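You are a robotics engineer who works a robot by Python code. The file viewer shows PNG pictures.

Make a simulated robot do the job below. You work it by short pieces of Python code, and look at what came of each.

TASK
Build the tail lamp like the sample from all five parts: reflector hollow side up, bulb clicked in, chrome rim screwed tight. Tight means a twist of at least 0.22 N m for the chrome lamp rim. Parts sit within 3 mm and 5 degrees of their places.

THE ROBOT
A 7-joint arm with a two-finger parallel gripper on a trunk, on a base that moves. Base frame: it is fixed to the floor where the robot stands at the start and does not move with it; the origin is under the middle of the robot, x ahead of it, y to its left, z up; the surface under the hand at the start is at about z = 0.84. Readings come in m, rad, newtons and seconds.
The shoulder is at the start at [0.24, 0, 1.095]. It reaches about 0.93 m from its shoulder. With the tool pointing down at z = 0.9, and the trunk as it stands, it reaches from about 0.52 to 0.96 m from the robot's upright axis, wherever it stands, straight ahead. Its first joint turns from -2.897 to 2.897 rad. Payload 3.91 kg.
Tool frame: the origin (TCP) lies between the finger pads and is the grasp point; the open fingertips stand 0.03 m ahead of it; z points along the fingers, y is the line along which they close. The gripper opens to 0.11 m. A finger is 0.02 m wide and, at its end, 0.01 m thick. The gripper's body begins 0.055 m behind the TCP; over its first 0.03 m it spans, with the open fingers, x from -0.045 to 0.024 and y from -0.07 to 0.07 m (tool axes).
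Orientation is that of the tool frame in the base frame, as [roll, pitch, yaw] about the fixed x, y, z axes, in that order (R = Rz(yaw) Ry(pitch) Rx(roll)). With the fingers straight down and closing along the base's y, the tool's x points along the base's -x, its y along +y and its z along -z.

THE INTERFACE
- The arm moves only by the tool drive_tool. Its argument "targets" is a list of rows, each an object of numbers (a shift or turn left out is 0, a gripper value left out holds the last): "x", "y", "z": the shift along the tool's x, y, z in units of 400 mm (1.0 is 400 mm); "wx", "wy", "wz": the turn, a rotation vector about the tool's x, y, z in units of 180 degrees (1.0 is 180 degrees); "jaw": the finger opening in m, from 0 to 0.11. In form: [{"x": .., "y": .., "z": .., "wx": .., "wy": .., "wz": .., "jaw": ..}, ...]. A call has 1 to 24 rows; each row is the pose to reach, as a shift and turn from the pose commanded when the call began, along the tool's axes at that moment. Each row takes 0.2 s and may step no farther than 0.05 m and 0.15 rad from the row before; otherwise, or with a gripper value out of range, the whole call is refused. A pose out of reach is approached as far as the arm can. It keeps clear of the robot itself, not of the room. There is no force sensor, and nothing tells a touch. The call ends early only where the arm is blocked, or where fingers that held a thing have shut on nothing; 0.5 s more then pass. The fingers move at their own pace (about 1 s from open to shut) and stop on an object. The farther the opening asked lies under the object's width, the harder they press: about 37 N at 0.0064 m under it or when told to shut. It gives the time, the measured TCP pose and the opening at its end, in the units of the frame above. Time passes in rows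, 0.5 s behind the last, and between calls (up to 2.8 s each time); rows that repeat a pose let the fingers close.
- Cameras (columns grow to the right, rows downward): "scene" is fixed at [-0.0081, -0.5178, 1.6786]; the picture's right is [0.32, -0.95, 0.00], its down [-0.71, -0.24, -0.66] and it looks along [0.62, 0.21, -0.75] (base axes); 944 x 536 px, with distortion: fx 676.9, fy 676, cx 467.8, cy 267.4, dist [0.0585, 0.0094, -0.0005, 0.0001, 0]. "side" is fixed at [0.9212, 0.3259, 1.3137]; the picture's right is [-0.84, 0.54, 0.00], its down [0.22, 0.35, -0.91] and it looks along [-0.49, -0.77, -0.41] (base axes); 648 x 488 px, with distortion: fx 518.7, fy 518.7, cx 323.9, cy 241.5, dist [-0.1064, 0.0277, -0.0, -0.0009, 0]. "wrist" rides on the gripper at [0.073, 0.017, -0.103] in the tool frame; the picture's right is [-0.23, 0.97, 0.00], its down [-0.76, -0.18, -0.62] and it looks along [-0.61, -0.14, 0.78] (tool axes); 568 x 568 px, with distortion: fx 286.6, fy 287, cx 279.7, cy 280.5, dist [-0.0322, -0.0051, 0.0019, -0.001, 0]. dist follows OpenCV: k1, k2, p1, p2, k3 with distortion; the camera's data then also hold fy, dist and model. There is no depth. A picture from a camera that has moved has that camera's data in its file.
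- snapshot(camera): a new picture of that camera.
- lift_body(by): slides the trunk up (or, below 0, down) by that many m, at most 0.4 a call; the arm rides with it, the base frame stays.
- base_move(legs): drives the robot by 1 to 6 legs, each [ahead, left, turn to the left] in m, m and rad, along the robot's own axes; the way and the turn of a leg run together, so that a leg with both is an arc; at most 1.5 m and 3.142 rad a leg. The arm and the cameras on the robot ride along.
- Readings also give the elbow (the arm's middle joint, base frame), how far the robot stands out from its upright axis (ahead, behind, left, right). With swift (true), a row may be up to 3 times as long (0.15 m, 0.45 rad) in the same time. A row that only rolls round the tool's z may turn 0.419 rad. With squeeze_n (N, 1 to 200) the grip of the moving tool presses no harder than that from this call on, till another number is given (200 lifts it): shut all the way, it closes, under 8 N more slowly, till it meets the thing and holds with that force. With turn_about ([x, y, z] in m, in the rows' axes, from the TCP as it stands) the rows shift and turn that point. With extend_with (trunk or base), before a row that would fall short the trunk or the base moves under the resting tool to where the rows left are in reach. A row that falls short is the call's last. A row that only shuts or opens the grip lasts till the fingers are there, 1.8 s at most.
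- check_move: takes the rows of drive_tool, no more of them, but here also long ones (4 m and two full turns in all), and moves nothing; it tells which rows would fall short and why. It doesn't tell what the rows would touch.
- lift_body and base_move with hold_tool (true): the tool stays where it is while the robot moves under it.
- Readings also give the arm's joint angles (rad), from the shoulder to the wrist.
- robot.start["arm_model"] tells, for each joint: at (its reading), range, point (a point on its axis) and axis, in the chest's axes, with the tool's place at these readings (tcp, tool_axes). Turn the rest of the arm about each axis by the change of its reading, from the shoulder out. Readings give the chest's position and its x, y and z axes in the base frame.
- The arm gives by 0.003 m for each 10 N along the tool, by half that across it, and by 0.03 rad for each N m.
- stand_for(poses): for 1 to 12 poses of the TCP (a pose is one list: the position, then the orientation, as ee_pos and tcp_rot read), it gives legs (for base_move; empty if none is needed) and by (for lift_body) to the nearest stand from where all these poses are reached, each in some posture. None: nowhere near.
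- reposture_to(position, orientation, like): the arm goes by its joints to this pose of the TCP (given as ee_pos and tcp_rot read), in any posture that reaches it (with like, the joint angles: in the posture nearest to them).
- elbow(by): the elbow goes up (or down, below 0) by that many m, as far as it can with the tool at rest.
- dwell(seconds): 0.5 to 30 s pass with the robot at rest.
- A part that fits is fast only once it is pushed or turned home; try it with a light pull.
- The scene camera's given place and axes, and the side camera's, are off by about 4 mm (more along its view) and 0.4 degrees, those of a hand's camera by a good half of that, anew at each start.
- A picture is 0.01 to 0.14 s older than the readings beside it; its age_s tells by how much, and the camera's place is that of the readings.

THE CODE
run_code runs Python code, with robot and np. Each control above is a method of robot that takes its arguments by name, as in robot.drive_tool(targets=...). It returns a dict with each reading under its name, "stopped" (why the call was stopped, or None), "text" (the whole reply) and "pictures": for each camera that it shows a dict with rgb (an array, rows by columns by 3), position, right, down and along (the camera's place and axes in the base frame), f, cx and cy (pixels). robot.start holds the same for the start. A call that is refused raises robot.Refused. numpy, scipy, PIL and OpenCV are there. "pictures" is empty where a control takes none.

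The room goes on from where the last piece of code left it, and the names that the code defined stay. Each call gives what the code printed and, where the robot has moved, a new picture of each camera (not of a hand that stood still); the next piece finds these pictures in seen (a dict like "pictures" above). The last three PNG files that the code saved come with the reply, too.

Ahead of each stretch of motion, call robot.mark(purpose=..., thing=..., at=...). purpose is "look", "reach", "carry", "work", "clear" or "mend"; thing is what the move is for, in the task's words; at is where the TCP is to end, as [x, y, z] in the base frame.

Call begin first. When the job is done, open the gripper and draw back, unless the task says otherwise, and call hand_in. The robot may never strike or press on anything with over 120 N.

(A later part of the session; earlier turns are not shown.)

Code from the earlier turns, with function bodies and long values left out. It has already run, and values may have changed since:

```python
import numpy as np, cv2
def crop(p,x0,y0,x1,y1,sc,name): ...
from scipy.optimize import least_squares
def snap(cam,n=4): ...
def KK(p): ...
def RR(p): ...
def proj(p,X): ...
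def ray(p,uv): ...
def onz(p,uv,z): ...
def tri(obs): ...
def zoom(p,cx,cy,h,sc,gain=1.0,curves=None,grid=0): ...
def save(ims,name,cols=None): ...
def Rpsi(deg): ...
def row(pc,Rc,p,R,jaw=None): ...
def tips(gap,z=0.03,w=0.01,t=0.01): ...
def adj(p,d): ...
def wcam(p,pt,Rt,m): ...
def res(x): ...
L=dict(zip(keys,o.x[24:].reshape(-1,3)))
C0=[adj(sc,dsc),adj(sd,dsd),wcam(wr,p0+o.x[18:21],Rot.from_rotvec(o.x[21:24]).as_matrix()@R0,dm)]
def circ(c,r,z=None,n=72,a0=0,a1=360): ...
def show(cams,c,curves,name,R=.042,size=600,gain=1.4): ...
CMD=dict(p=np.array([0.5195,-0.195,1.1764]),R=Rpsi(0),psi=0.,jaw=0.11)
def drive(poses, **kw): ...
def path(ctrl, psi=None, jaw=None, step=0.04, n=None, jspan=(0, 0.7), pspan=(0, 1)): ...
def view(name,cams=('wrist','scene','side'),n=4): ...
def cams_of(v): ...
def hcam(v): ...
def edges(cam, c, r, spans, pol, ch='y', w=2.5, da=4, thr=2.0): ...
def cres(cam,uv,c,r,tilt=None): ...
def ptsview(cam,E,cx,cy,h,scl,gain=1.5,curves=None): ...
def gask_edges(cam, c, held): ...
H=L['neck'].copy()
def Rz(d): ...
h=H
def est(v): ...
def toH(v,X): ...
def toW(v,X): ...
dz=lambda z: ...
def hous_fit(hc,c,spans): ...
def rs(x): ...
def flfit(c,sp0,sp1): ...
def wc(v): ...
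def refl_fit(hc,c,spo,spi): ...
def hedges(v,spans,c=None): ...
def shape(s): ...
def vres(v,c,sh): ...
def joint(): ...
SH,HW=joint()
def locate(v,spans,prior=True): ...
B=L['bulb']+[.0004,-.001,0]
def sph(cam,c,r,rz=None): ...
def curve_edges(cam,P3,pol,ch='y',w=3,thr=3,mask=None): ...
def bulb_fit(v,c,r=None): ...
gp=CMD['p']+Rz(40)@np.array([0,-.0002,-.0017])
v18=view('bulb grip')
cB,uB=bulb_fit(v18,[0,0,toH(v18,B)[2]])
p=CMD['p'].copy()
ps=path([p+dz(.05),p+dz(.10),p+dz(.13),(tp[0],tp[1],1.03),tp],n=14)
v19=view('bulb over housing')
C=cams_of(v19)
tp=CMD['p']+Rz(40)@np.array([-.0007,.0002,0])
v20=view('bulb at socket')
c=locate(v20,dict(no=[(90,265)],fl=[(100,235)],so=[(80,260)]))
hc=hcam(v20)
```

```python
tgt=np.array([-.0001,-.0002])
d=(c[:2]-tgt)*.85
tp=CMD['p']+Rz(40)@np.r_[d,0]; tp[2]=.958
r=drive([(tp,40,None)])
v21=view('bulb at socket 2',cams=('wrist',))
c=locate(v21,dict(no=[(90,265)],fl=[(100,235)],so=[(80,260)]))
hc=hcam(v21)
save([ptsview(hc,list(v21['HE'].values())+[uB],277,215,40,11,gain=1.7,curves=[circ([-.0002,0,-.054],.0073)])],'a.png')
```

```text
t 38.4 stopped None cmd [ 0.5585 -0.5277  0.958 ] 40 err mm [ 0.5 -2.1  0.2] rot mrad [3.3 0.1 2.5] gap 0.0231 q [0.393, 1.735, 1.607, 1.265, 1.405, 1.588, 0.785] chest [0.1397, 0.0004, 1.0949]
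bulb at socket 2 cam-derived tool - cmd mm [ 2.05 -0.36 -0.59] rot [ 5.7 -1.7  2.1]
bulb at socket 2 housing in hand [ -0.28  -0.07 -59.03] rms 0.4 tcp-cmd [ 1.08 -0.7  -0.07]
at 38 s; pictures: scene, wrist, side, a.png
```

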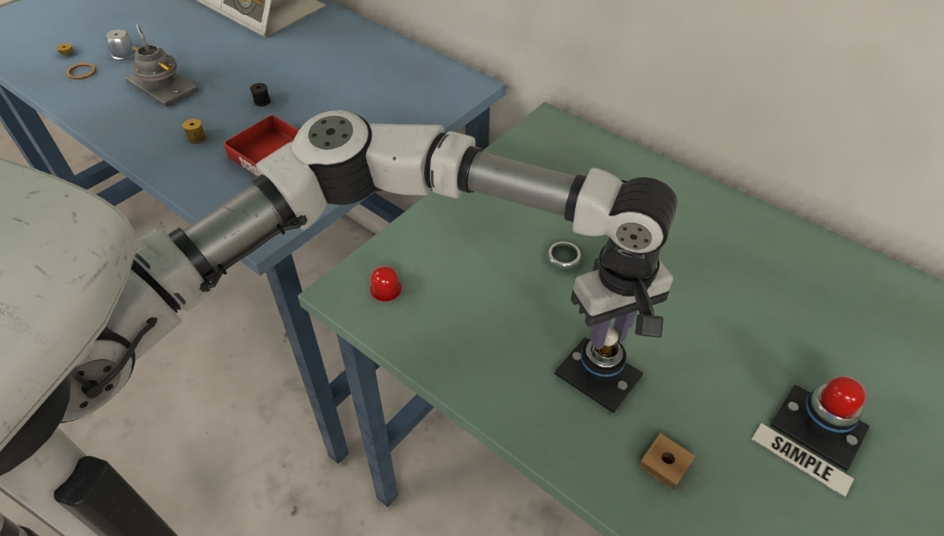

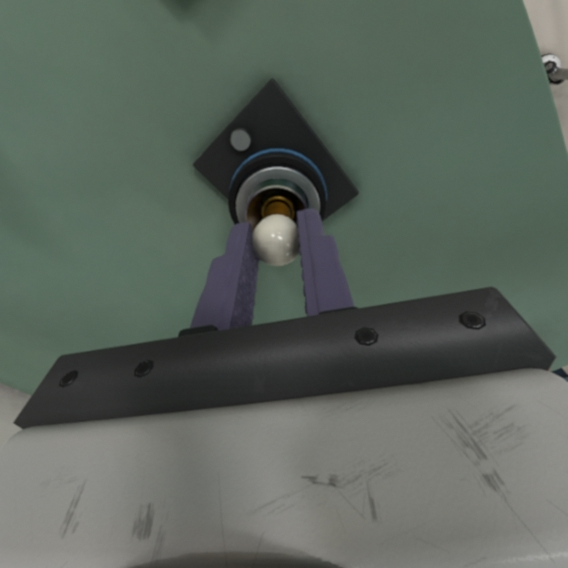

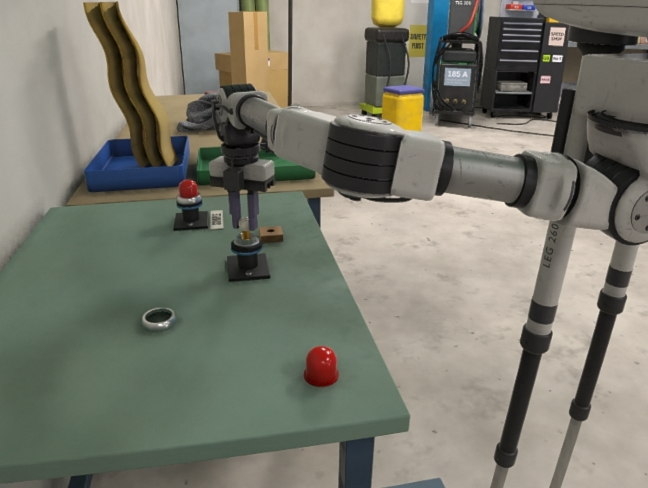

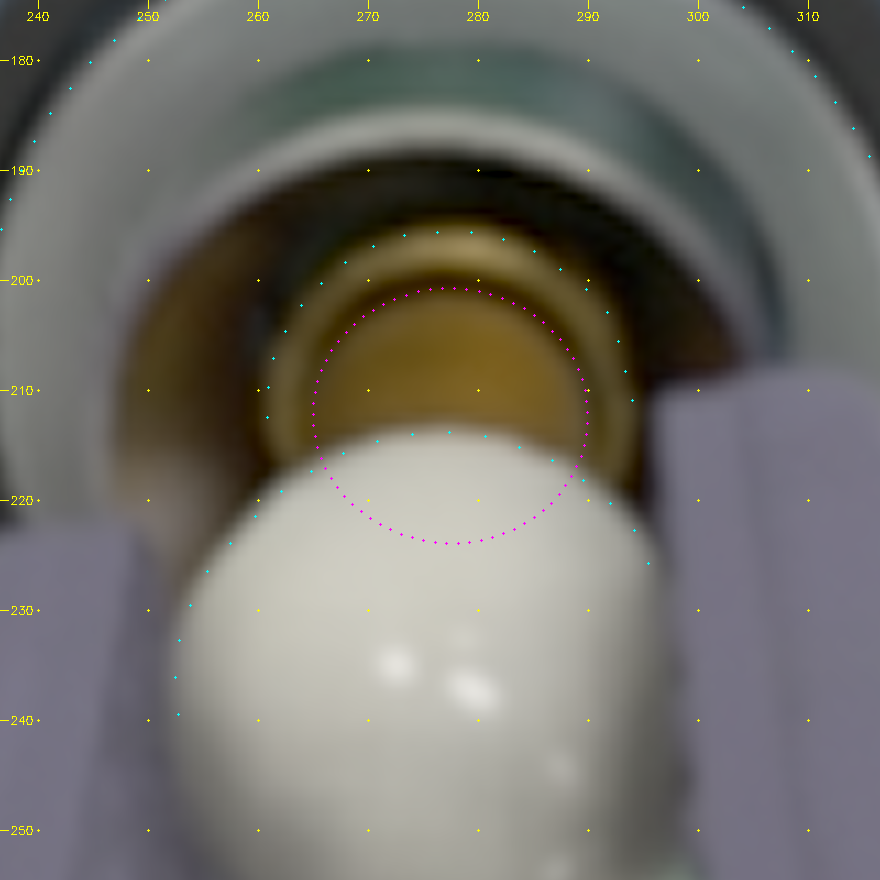

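```python
tp=CMD['p'].copy()
r=drive([(np.r_[tp[:2],z],40,None) for z in (.9565,.955,.9535)])
v22=view('bulb entering',cams=('wrist',))
SP=dict(no=[(100,260)],fl=[(105,235)])
c=locate(v22,SP)
if c[2]>-.0562:
    r=drive([(np.r_[tp[:2],z],40,None) for z in (.951,.948,.945,.943)])
    v22=view('bulb in')
    c=locate(v22,SP)
hc=hcam(v22); bulb_fit(v22,cB)
save([ptsview(hc,list(v22['HE'].values())+[uB],277,215,60,8,gain=1.7)],'a.png')
```

```text
t 39.3 stopped None cmd [ 0.5585 -0.5277  0.9535] 40 err mm [ 1.  -1.5  0.2] rot mrad [ 0.5 -6.1  1.5] gap 0.0231 q [0.387, 1.733, 1.611, 1.281, 1.41, 1.58, 0.775] chest [0.1399, 0.0003, 1.0949]
bulb entering cam-derived tool - cmd mm [ 0.31 -0.4   0.8 ] rot [ 1.5 -5.3  4.9]
bulb entering housing in hand [ -0.17  -0.94 -55.5 ] rms 0.41 tcp-cmd [ 0.44 -0.11  0.9 ]
t 40.3 stopped None cmd [ 0.5585 -0.5277  0.943 ] 40 err mm [ 1.1 -1.1  1.3] rot mrad [ 0.7 -3.3  1.5] gap 0.0231 q [0.386, 1.717, 1.621, 1.283, 1.419, 1.566, 0.777] chest [0.1397, 0.0004, 1.0949]
bulb in cam-derived tool - cmd mm [1.18 0.02 1.06] rot [ 3.6 -0.5  0.5]
bulb in housing in hand [ -0.29  -0.86 -45.24] rms 0.44 tcp-cmd [ 0.58 -0.09  1.14]
bulb [ -0.2   -0.11 -22.85] r 12.32 0.39
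at 40 s; pictures: scene, wrist, side, a.png
```

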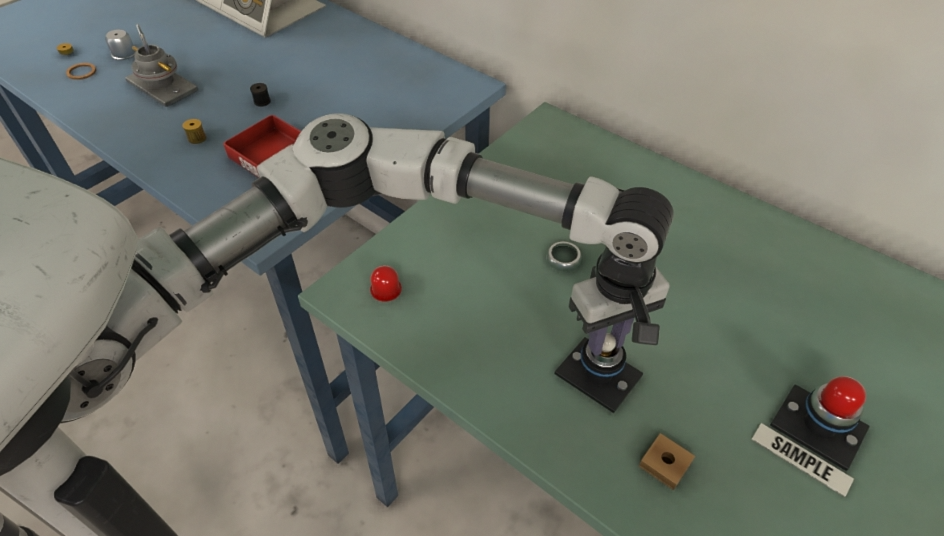

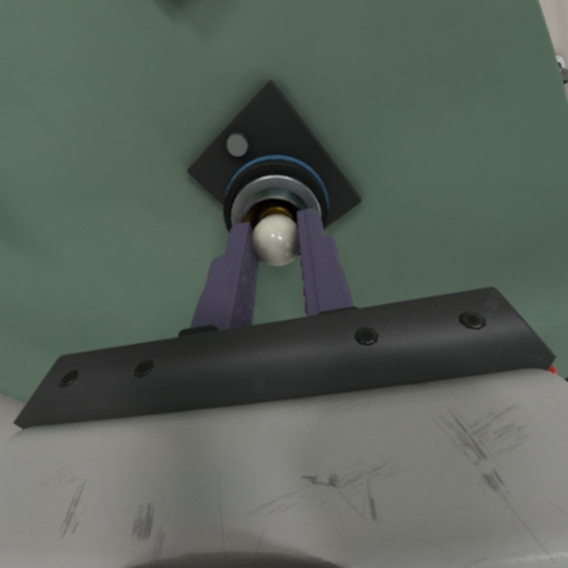

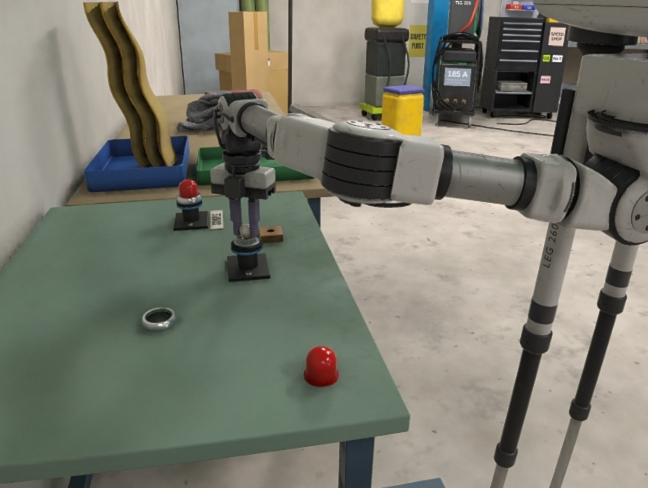

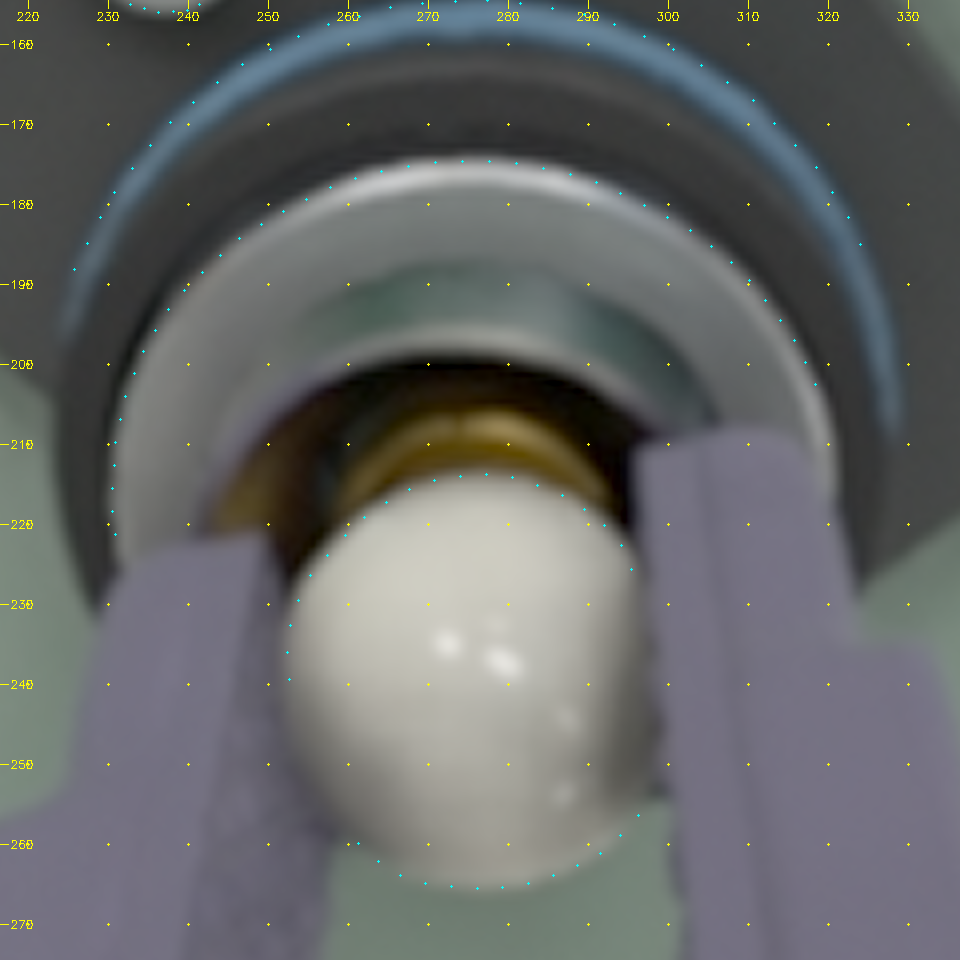

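```python
tp=CMD['p']+Rz(40)@np.array([0,-.0005,0])
robot.mark(purpose='work',thing='bulb',at=[float(tp[0]),float(tp[1]),0.942])
r=drive([(np.r_[tp[:2],z],40,None) for z in (.941,.939,.9375)])
v23=view('bulb press')
c=locate(v23,SP)
hc=hcam(v23); bulb_fit(v23,cB)
save([ptsview(hc,list(v23['HE'].values())+[uB],277,215,60,8,gain=1.7),zoom(v23['side'],246,232,24,20,1.4)],'a.png')
```

```text
t 41.1 stopped None cmd [ 0.5588 -0.5281  0.9375] 40 err mm [ 0.7 -0.5  4.7] rot mrad [ 2.8 -4.2  3.5] gap 0.0231 q [0.391, 1.716, 1.623, 1.274, 1.419, 1.567, 0.782] chest [0.1394, 0.0009, 1.0951]
bulb press cam-derived tool - cmd mm [ 0.49 -0.45  5.57] rot [ 3.5 -0.7  2.9]
bulb press housing in hand [ -0.34  -0.27 -43.67] rms 0.36 tcp-cmd [ 0.68 -0.13  5.07]
bulb [ -0.2   -0.12 -22.85] r 12.32 0.44
at 41 s; pictures: scene, wrist, side, a.png
```

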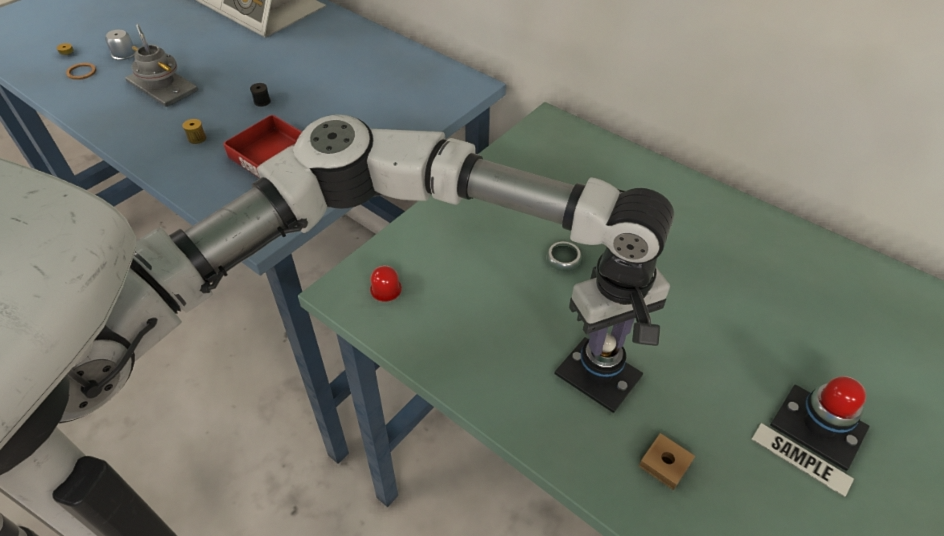

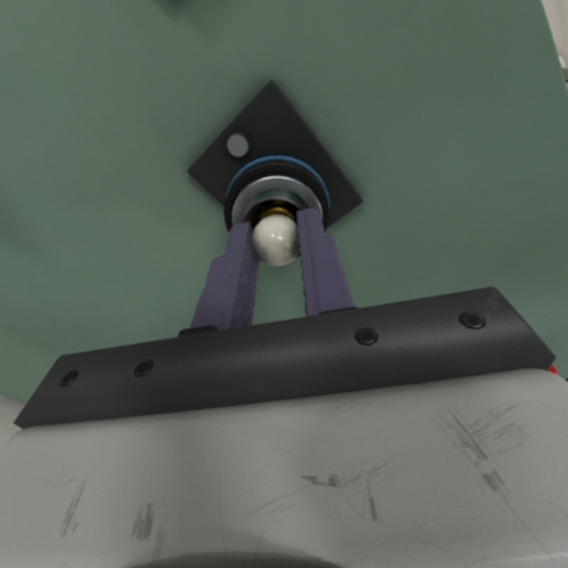

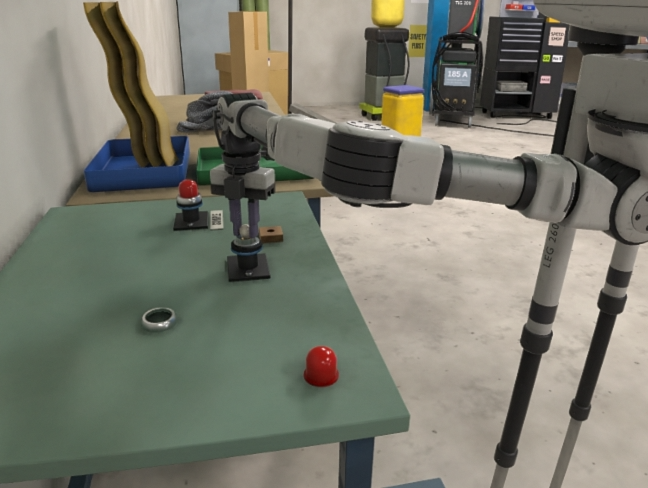

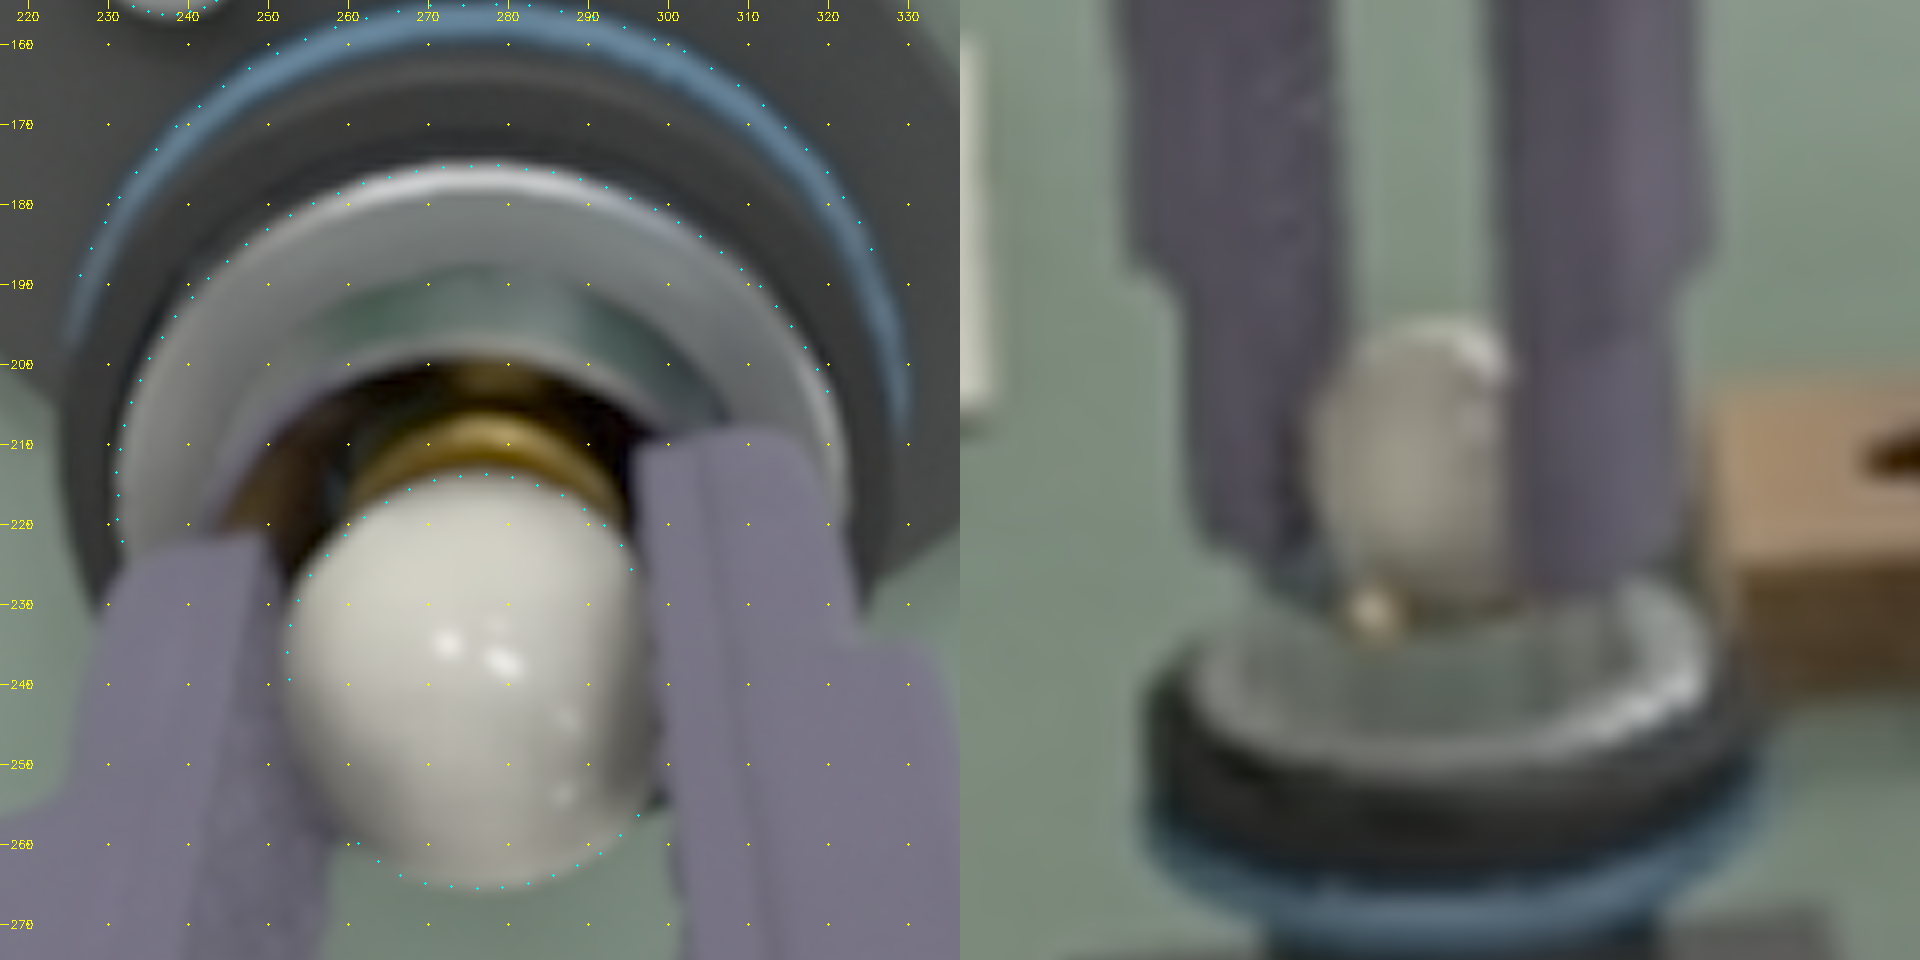

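```python
r=drive([(np.r_[tp[:2],z],40,None) for z in (.936,.935)])
v24=view('bulb press 2',cams=('wrist',))
c=locate(v24,SP); bulb_fit(v24,cB)
zh=HW[2]-c[2]
r=drive([(np.r_[tp[:2],z],40,None) for z in (zh-.003,zh,zh+.0022)])
v25=view('bulb pull')
c=locate(v25,SP); bulb_fit(v25,cB)
save([ptsview(hcam(v),list(v23['HE'].values())+[uB],277,215,60,7,gain=1.7) for v in(v24,v25)],'a.png')
```

```text
t 41.6 stopped None cmd [ 0.5588 -0.5281  0.935 ] 40 err mm [ 0.6 -0.5  7.1] rot mrad [ 0.6 -4.7  3.5] gap 0.0231 q [0.391, 1.714, 1.623, 1.274, 1.422, 1.566, 0.78] chest [0.1404, -0.0001, 1.0951]
bulb press 2 cam-derived tool - cmd mm [ 0.4  -0.4   8.05] rot [ 1.8 -2.8  3.2]
bulb press 2 housing in hand [ -0.35  -0.21 -43.59] rms 0.36 tcp-cmd [ 0.73 -0.17  7.49]
bulb [ -0.19  -0.12 -22.85] r 12.34 0.44
t 42.5 stopped None cmd [ 0.5588 -0.5281  0.9447] 40 err mm [ 0.6 -0.5 -2.6] rot mrad [ 3.4 -5.   3.5] gap 0.0231 q [0.387, 1.719, 1.623, 1.283, 1.421, 1.566, 0.775] chest [0.1406, 0.0002, 1.094]
bulb pull cam-derived tool - cmd mm [-0.13 -0.88 -1.22] rot [ 2.6 -4.2  2.2]
bulb pull housing in hand [ -0.34  -0.19 -43.7 ] rms 0.36 tcp-cmd [ 0.73 -0.19 -2.08]
bulb [ -0.19  -0.13 -22.85] r 12.32 0.43
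at 43 s; pictures: scene, wrist, side, a.png
```

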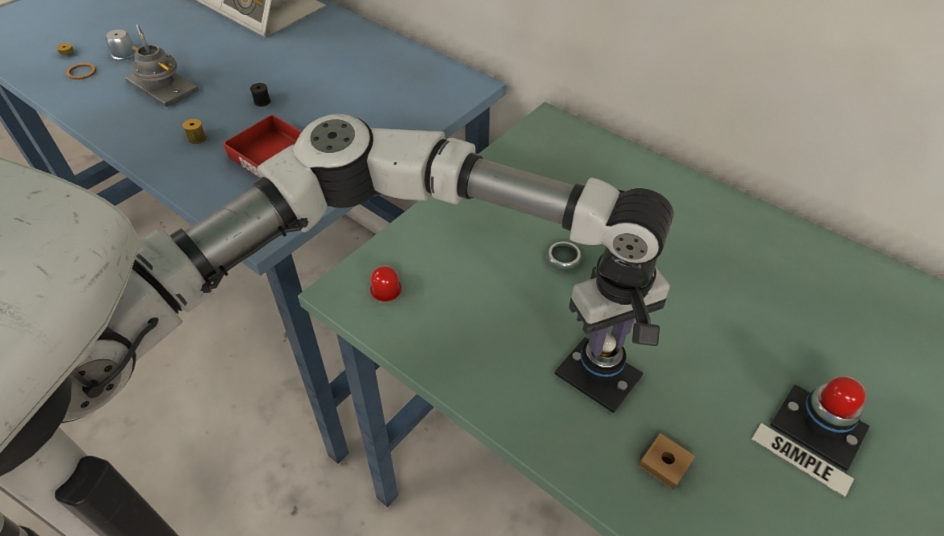

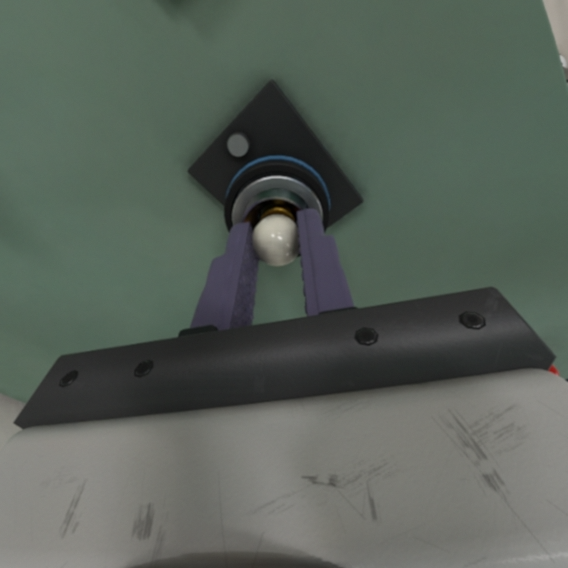

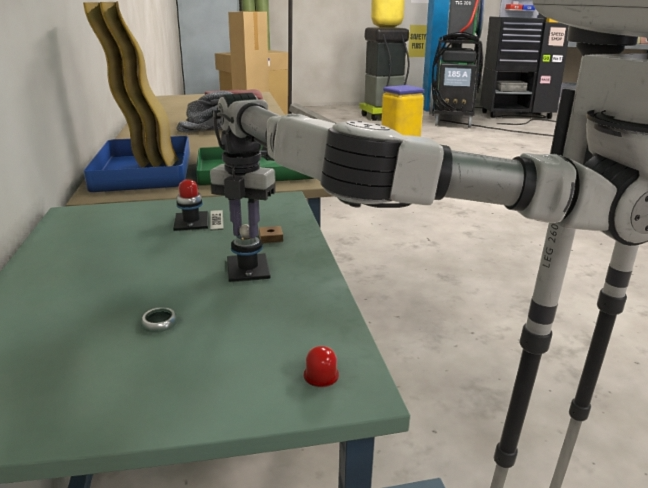

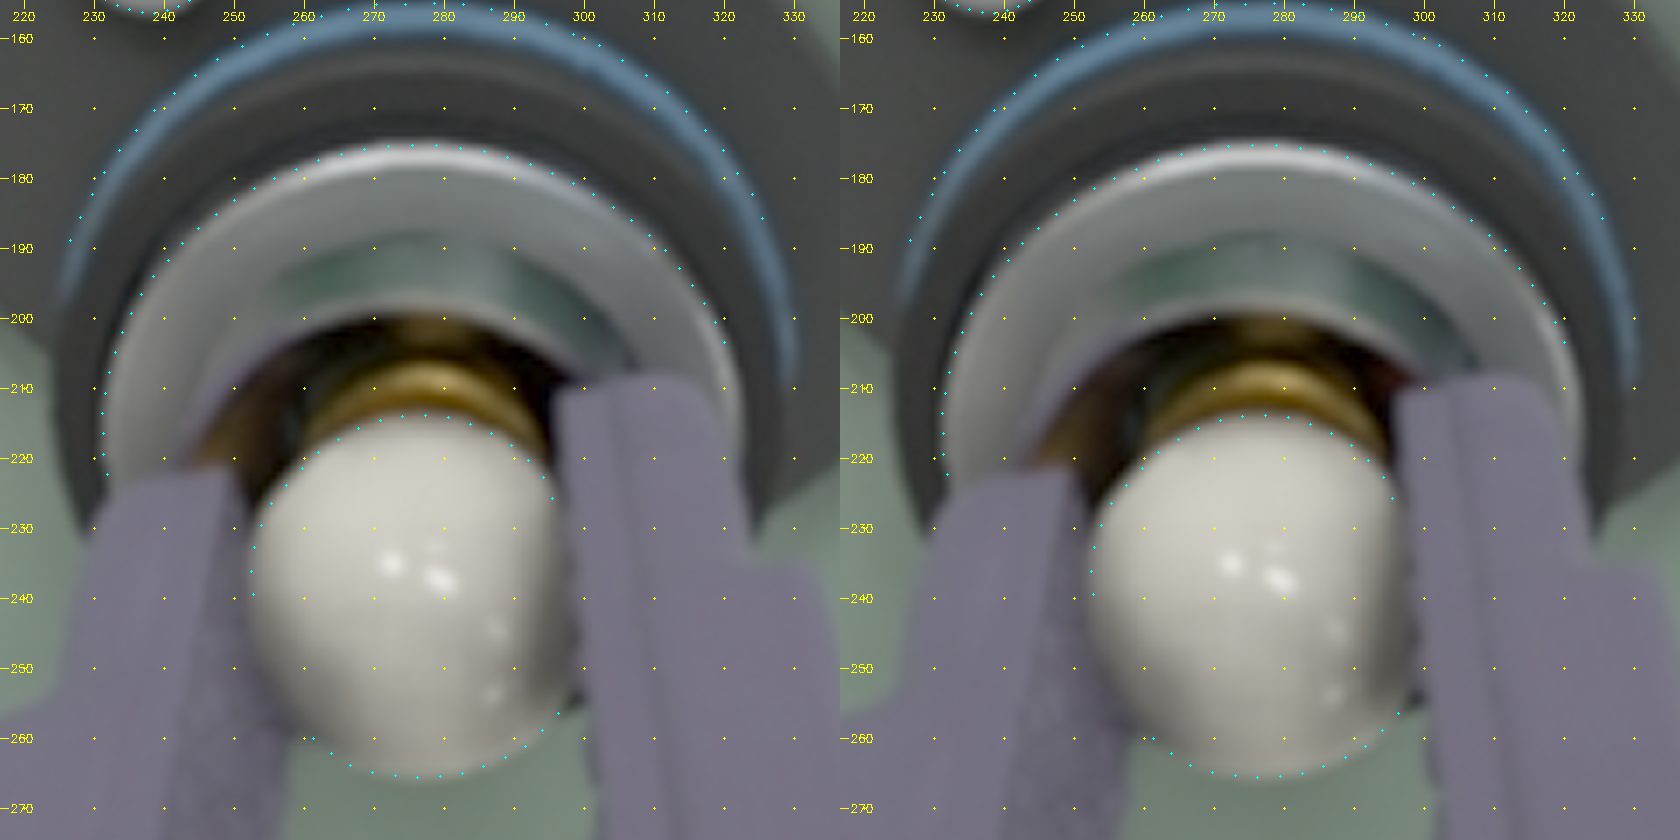

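```python
r=drive([(np.r_[tp[:2],zh+.0034],40,None)])
v26=view('bulb pull 2',cams=('wrist',))
c=locate(v26,SP); _=bulb_fit(v26,cB)
# lens shape from the start pictures
LN=L['lens'].copy()
cv=[circ(LN,.0245,.840),circ(LN,.0245,.843),circ(LN,.021,.843),circ(LN,.021,.872),circ(LN,.002,.889)]
show(C0,LN+dz(.022),cv,'a.png',R=.04)
```

```text
t 42.8 stopped None cmd [ 0.5588 -0.5281  0.9459] 40 err mm [ 0.6 -0.5 -3.8] rot mrad [ 3.4 -5.   3.5] gap 0.0231 q [0.387, 1.719, 1.623, 1.281, 1.421, 1.566, 0.777] chest [0.1405, 0.0002, 1.0941]
bulb pull 2 cam-derived tool - cmd mm [-0.12 -0.89 -2.41] rot [ 2.6 -4.3  2.1]
bulb pull 2 housing in hand [ -0.34  -0.2  -43.72] rms 0.37 tcp-cmd [ 0.73 -0.18 -3.27]
bulb [ -0.19  -0.13 -22.85] r 12.33 0.44
at 43 s; pictures: scene, wrist, side, a.png
```

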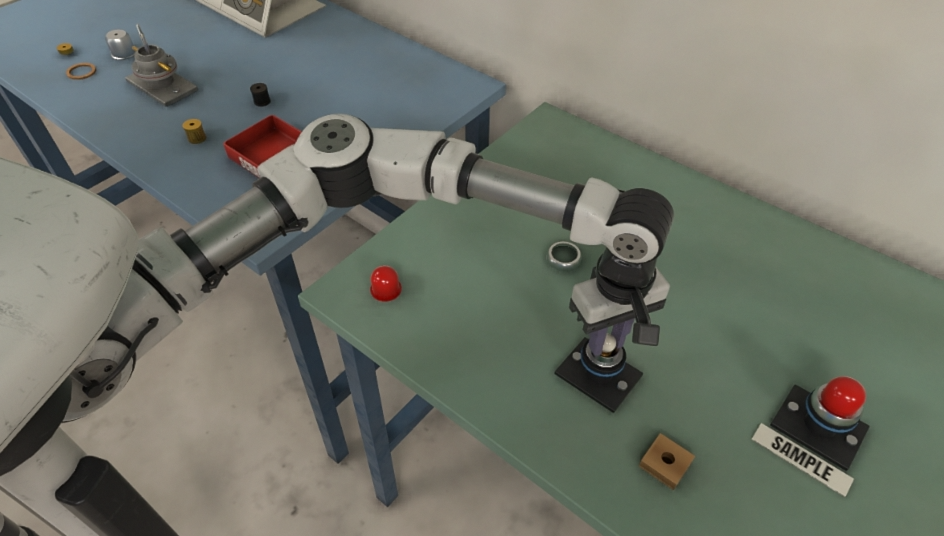

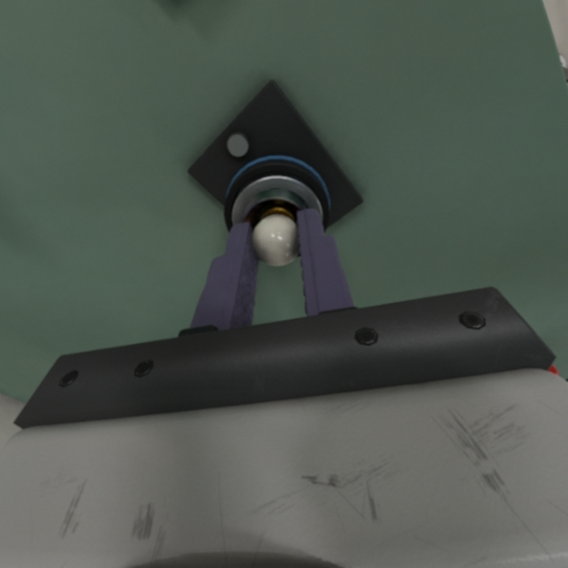

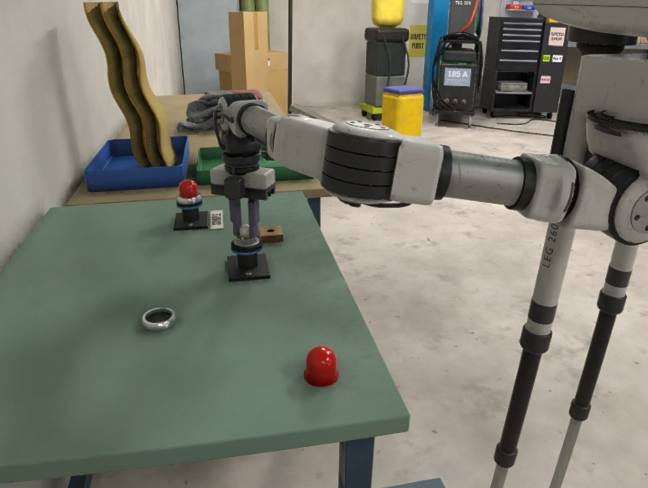

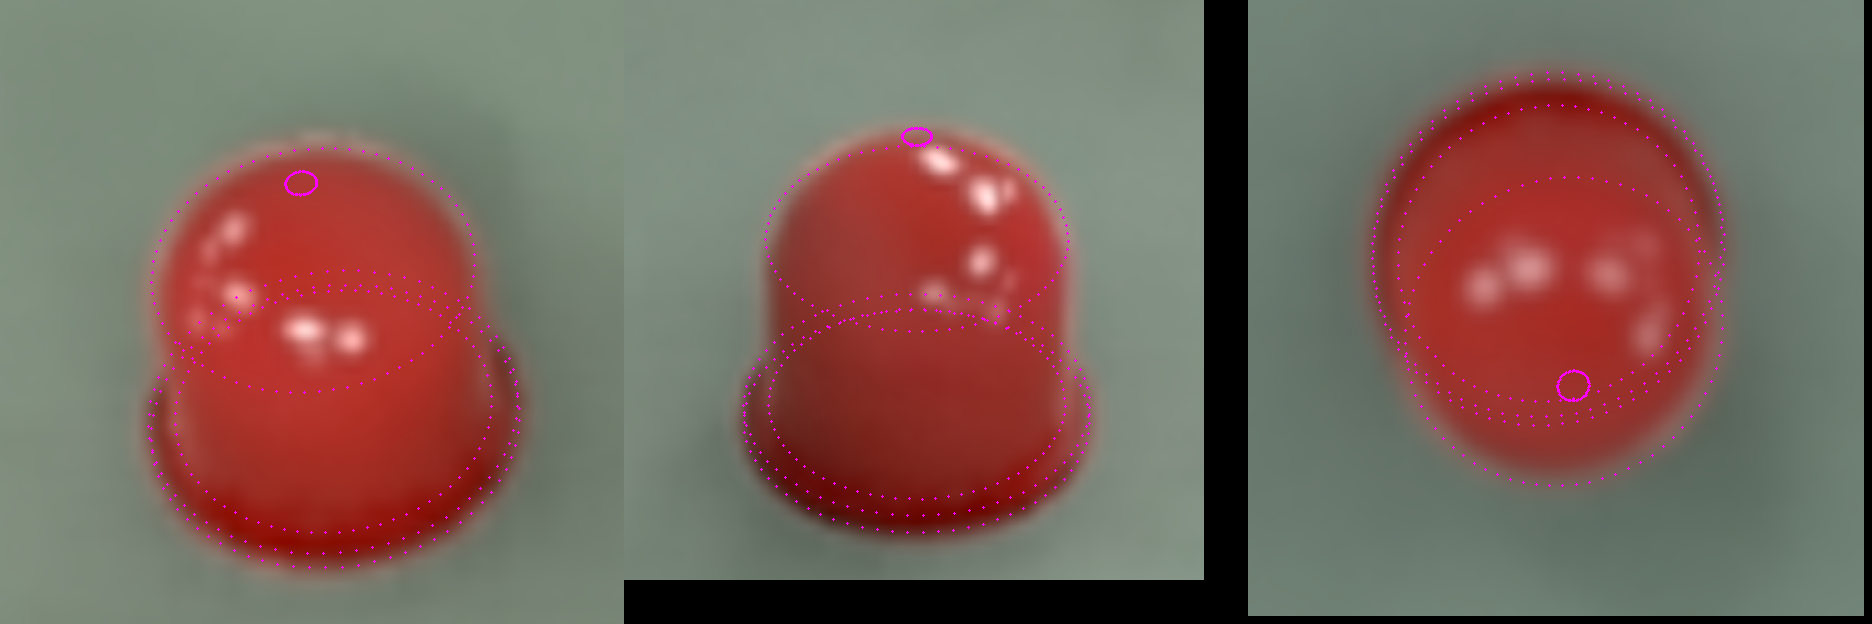

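```python
p=np.r_[tp[:2],zh+.001]
robot.mark(purpose='clear',thing='bulb',at=[float(p[0]),float(p[1]),0.99])
r=drive([(p,40,.062)])
robot.mark(purpose='reach',thing='red lens',at=[float(LN[0]),float(LN[1]),0.88])
tp=np.array([LN[0],LN[1]-.0003,.925])
r=drive(path([(p[0],p[1],1.05),(tp[0],tp[1]-.02,1.03),tp],step=.045))
v27=view('lens hover')
hc=hcam(v27)
def lens_fit(v,c,spf=[(95,240)],mask=lambda n:n[1]>.2,fix=None):
    hc=hcam(v); c=np.array(c,float); x=np.r_[c[:2],.0245,.021] if fix is None else np.r_[c[:2],fix]
    for w in (4,2):
        c[:2]=x[:2]
        e=edges(hc,c,x[2],spf,-1,'red',w=w)
        k,u,n=curve_edges(hc,sph(hc,c+dz(.028),x[3],.0175),-1,'red',w=w,thr=8,mask=mask)
        f=lambda x:np.r_[cres(hc,e,np.r_[x[:2],c[2]],x[2]),((proj(hc,sph(hc,np.r_[x[:2],c[2]+.028],x[3],.0175))[k]-u)*n).sum(1)]
        o=least_squares(f,x,x_scale=.001,loss='soft_l1',f_scale=.3); x=o.x
    c[:2]=x[:2]; print('lens',(c*1e3).round(2),(x[2:]*1e3).round(2),o.fun.std().round(2)); return c,[e,u]
c,E=lens_fit(v27,toH(v27,[LN[0],LN[1],.8398]))
save([ptsview(hc,E,277,200,60,8)],'a.png')
C=cams_of(v27)
show(C[:2],[h[0],h[1],.91],[circ(H,.0178,.910),circ(H,.0123,.9197)],'b.png',R=.045,size=700)
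```

```text
t 43.7 stopped None cmd [ 0.5588 -0.5281  0.9435] 40 err mm [-0.5  0.4  0.9] rot mrad [-3.8  2.   2.5] gap 0.062 q [0.384, 1.717, 1.618, 1.283, 1.414, 1.566, 0.777] chest [0.1402, 0.0006, 1.0943]
t 47.0 stopped None cmd [ 0.6097 -0.1742  0.925 ] 40.0 err mm [1.7 0.1 0.9] rot mrad [-3.8  2.   2.5] gap 0.062 q [-0.63, 1.665, 1.522, 2.126, 1.463, 1.56, 0.944] chest [0.1397, 0.0003, 1.0945]
lens hover cam-derived tool - cmd mm [ 2.02 -0.15  1.01] rot [-1.1  3.8  1.8]
lens [ -1.02   0.57 -86.16] [24.47 20.51] 0.15
at 47 s; pictures: scene, wrist, side, a.png, b.png
```

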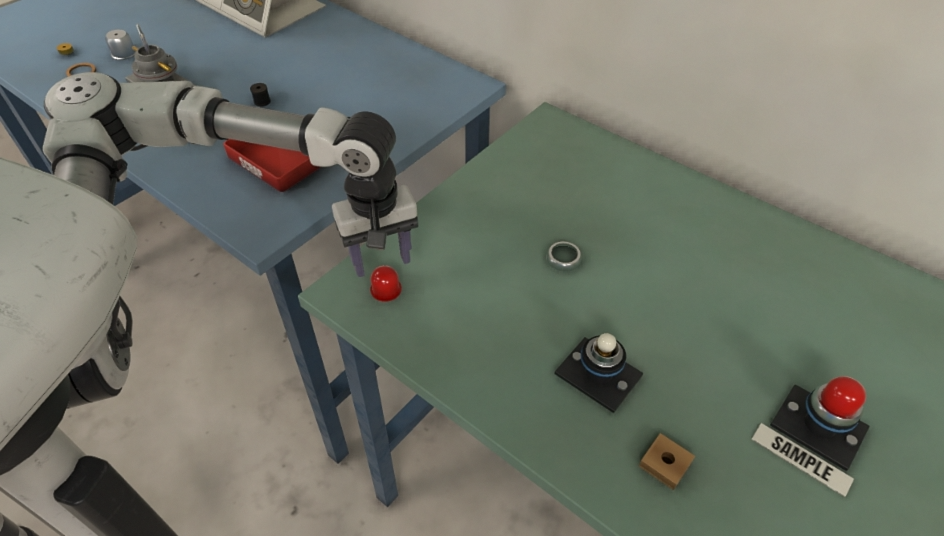

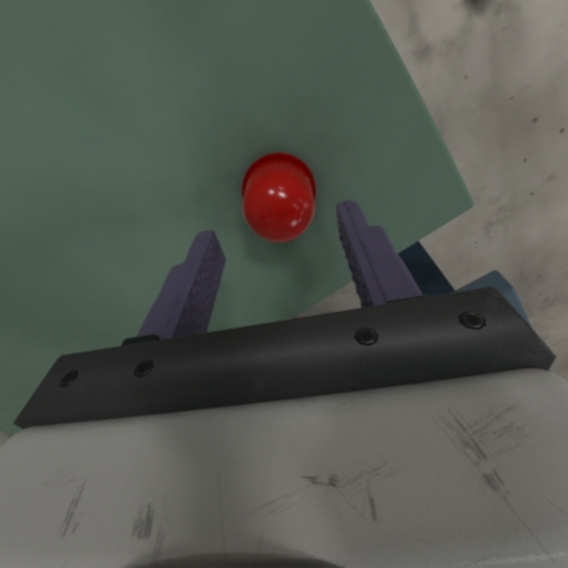

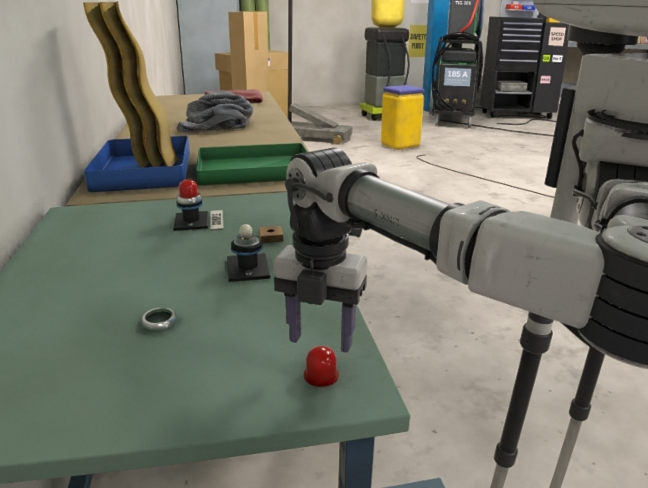

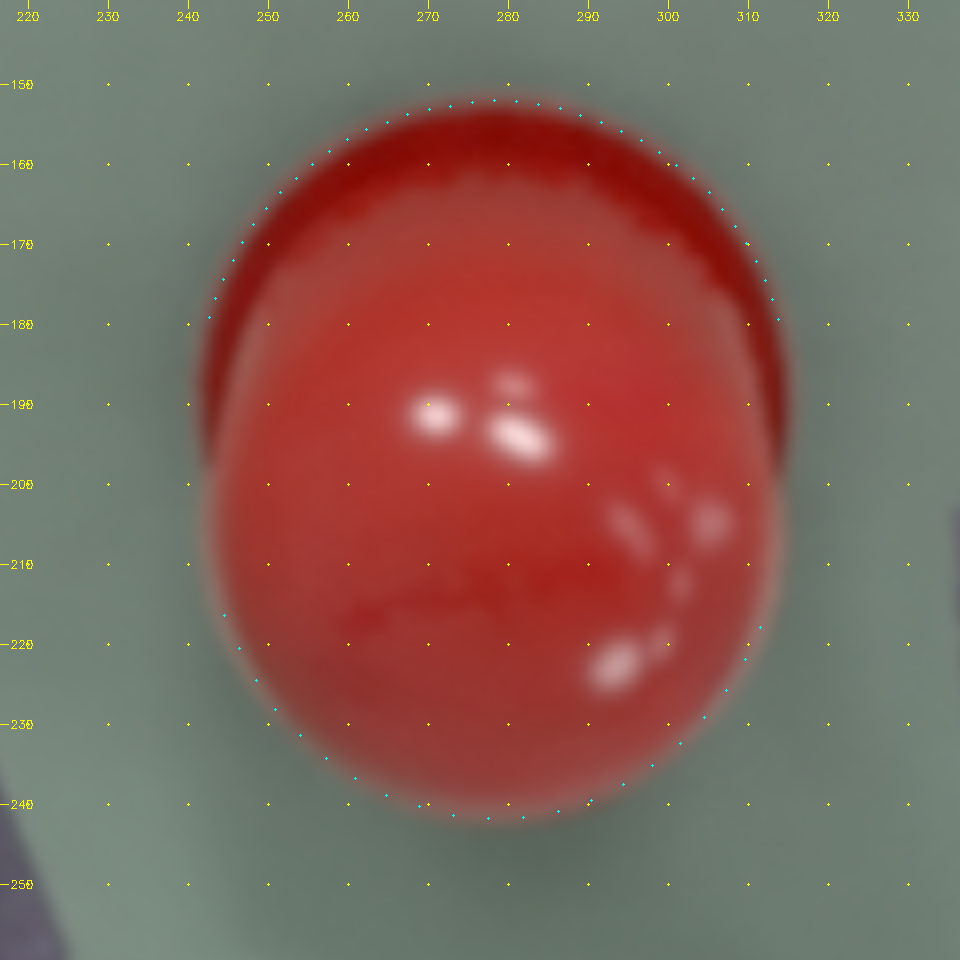

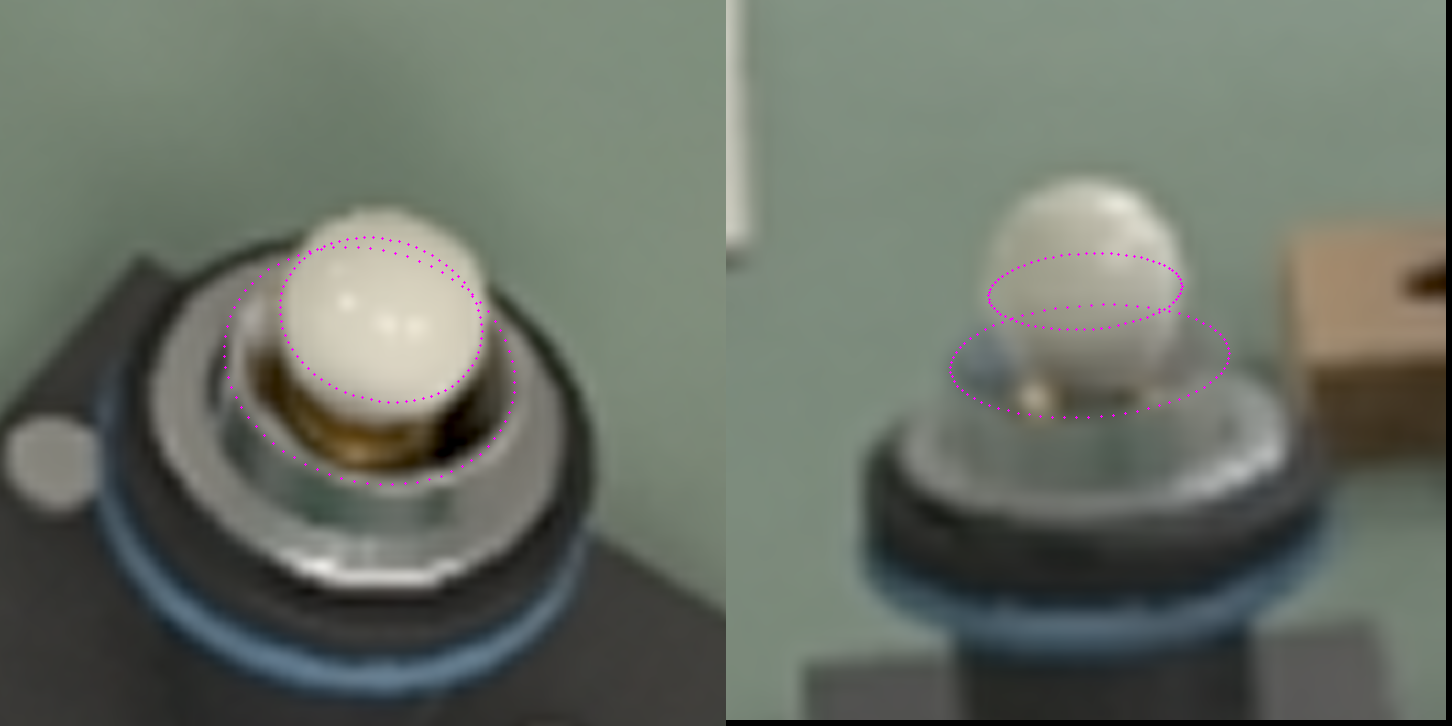

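```python
gp=CMD['p']+Rz(40)@np.array([c[0],c[1],0]); gp[2]=.880
r=drive(path([gp+dz(.02),gp],n=5,jaw=.054)+[(gp,40,0.0)],squeeze_n=18)
v28=view('lens grip')
cL,EL=lens_fit(v28,[0,0,toH(v28,[LN[0],LN[1],.8398])[2]],spf=[(115,230)],mask=lambda n:n[1]>.5)
save([ptsview(hcam(v28),EL,277,228,65,8)],'a.png')
```

```text
t 49.4 stopped None cmd [ 0.6085 -0.1745  0.88  ] 40 err mm [ 0.4 -0.3  2. ] rot mrad [-0.1  2.6  2.5] gap 0.0418 q [-0.625, 1.599, 1.614, 2.135, 1.567, 1.518, 0.932] chest [0.1392, -0.0, 1.0954]
lens grip cam-derived tool - cmd mm [ 0.81 -0.15  0.93] rot [2.2 5.2 2.3]
lens [  0.83  -0.18 -41.66] [25.   20.44] 0.3
at 49 s; pictures: scene, wrist, side, a.png
```

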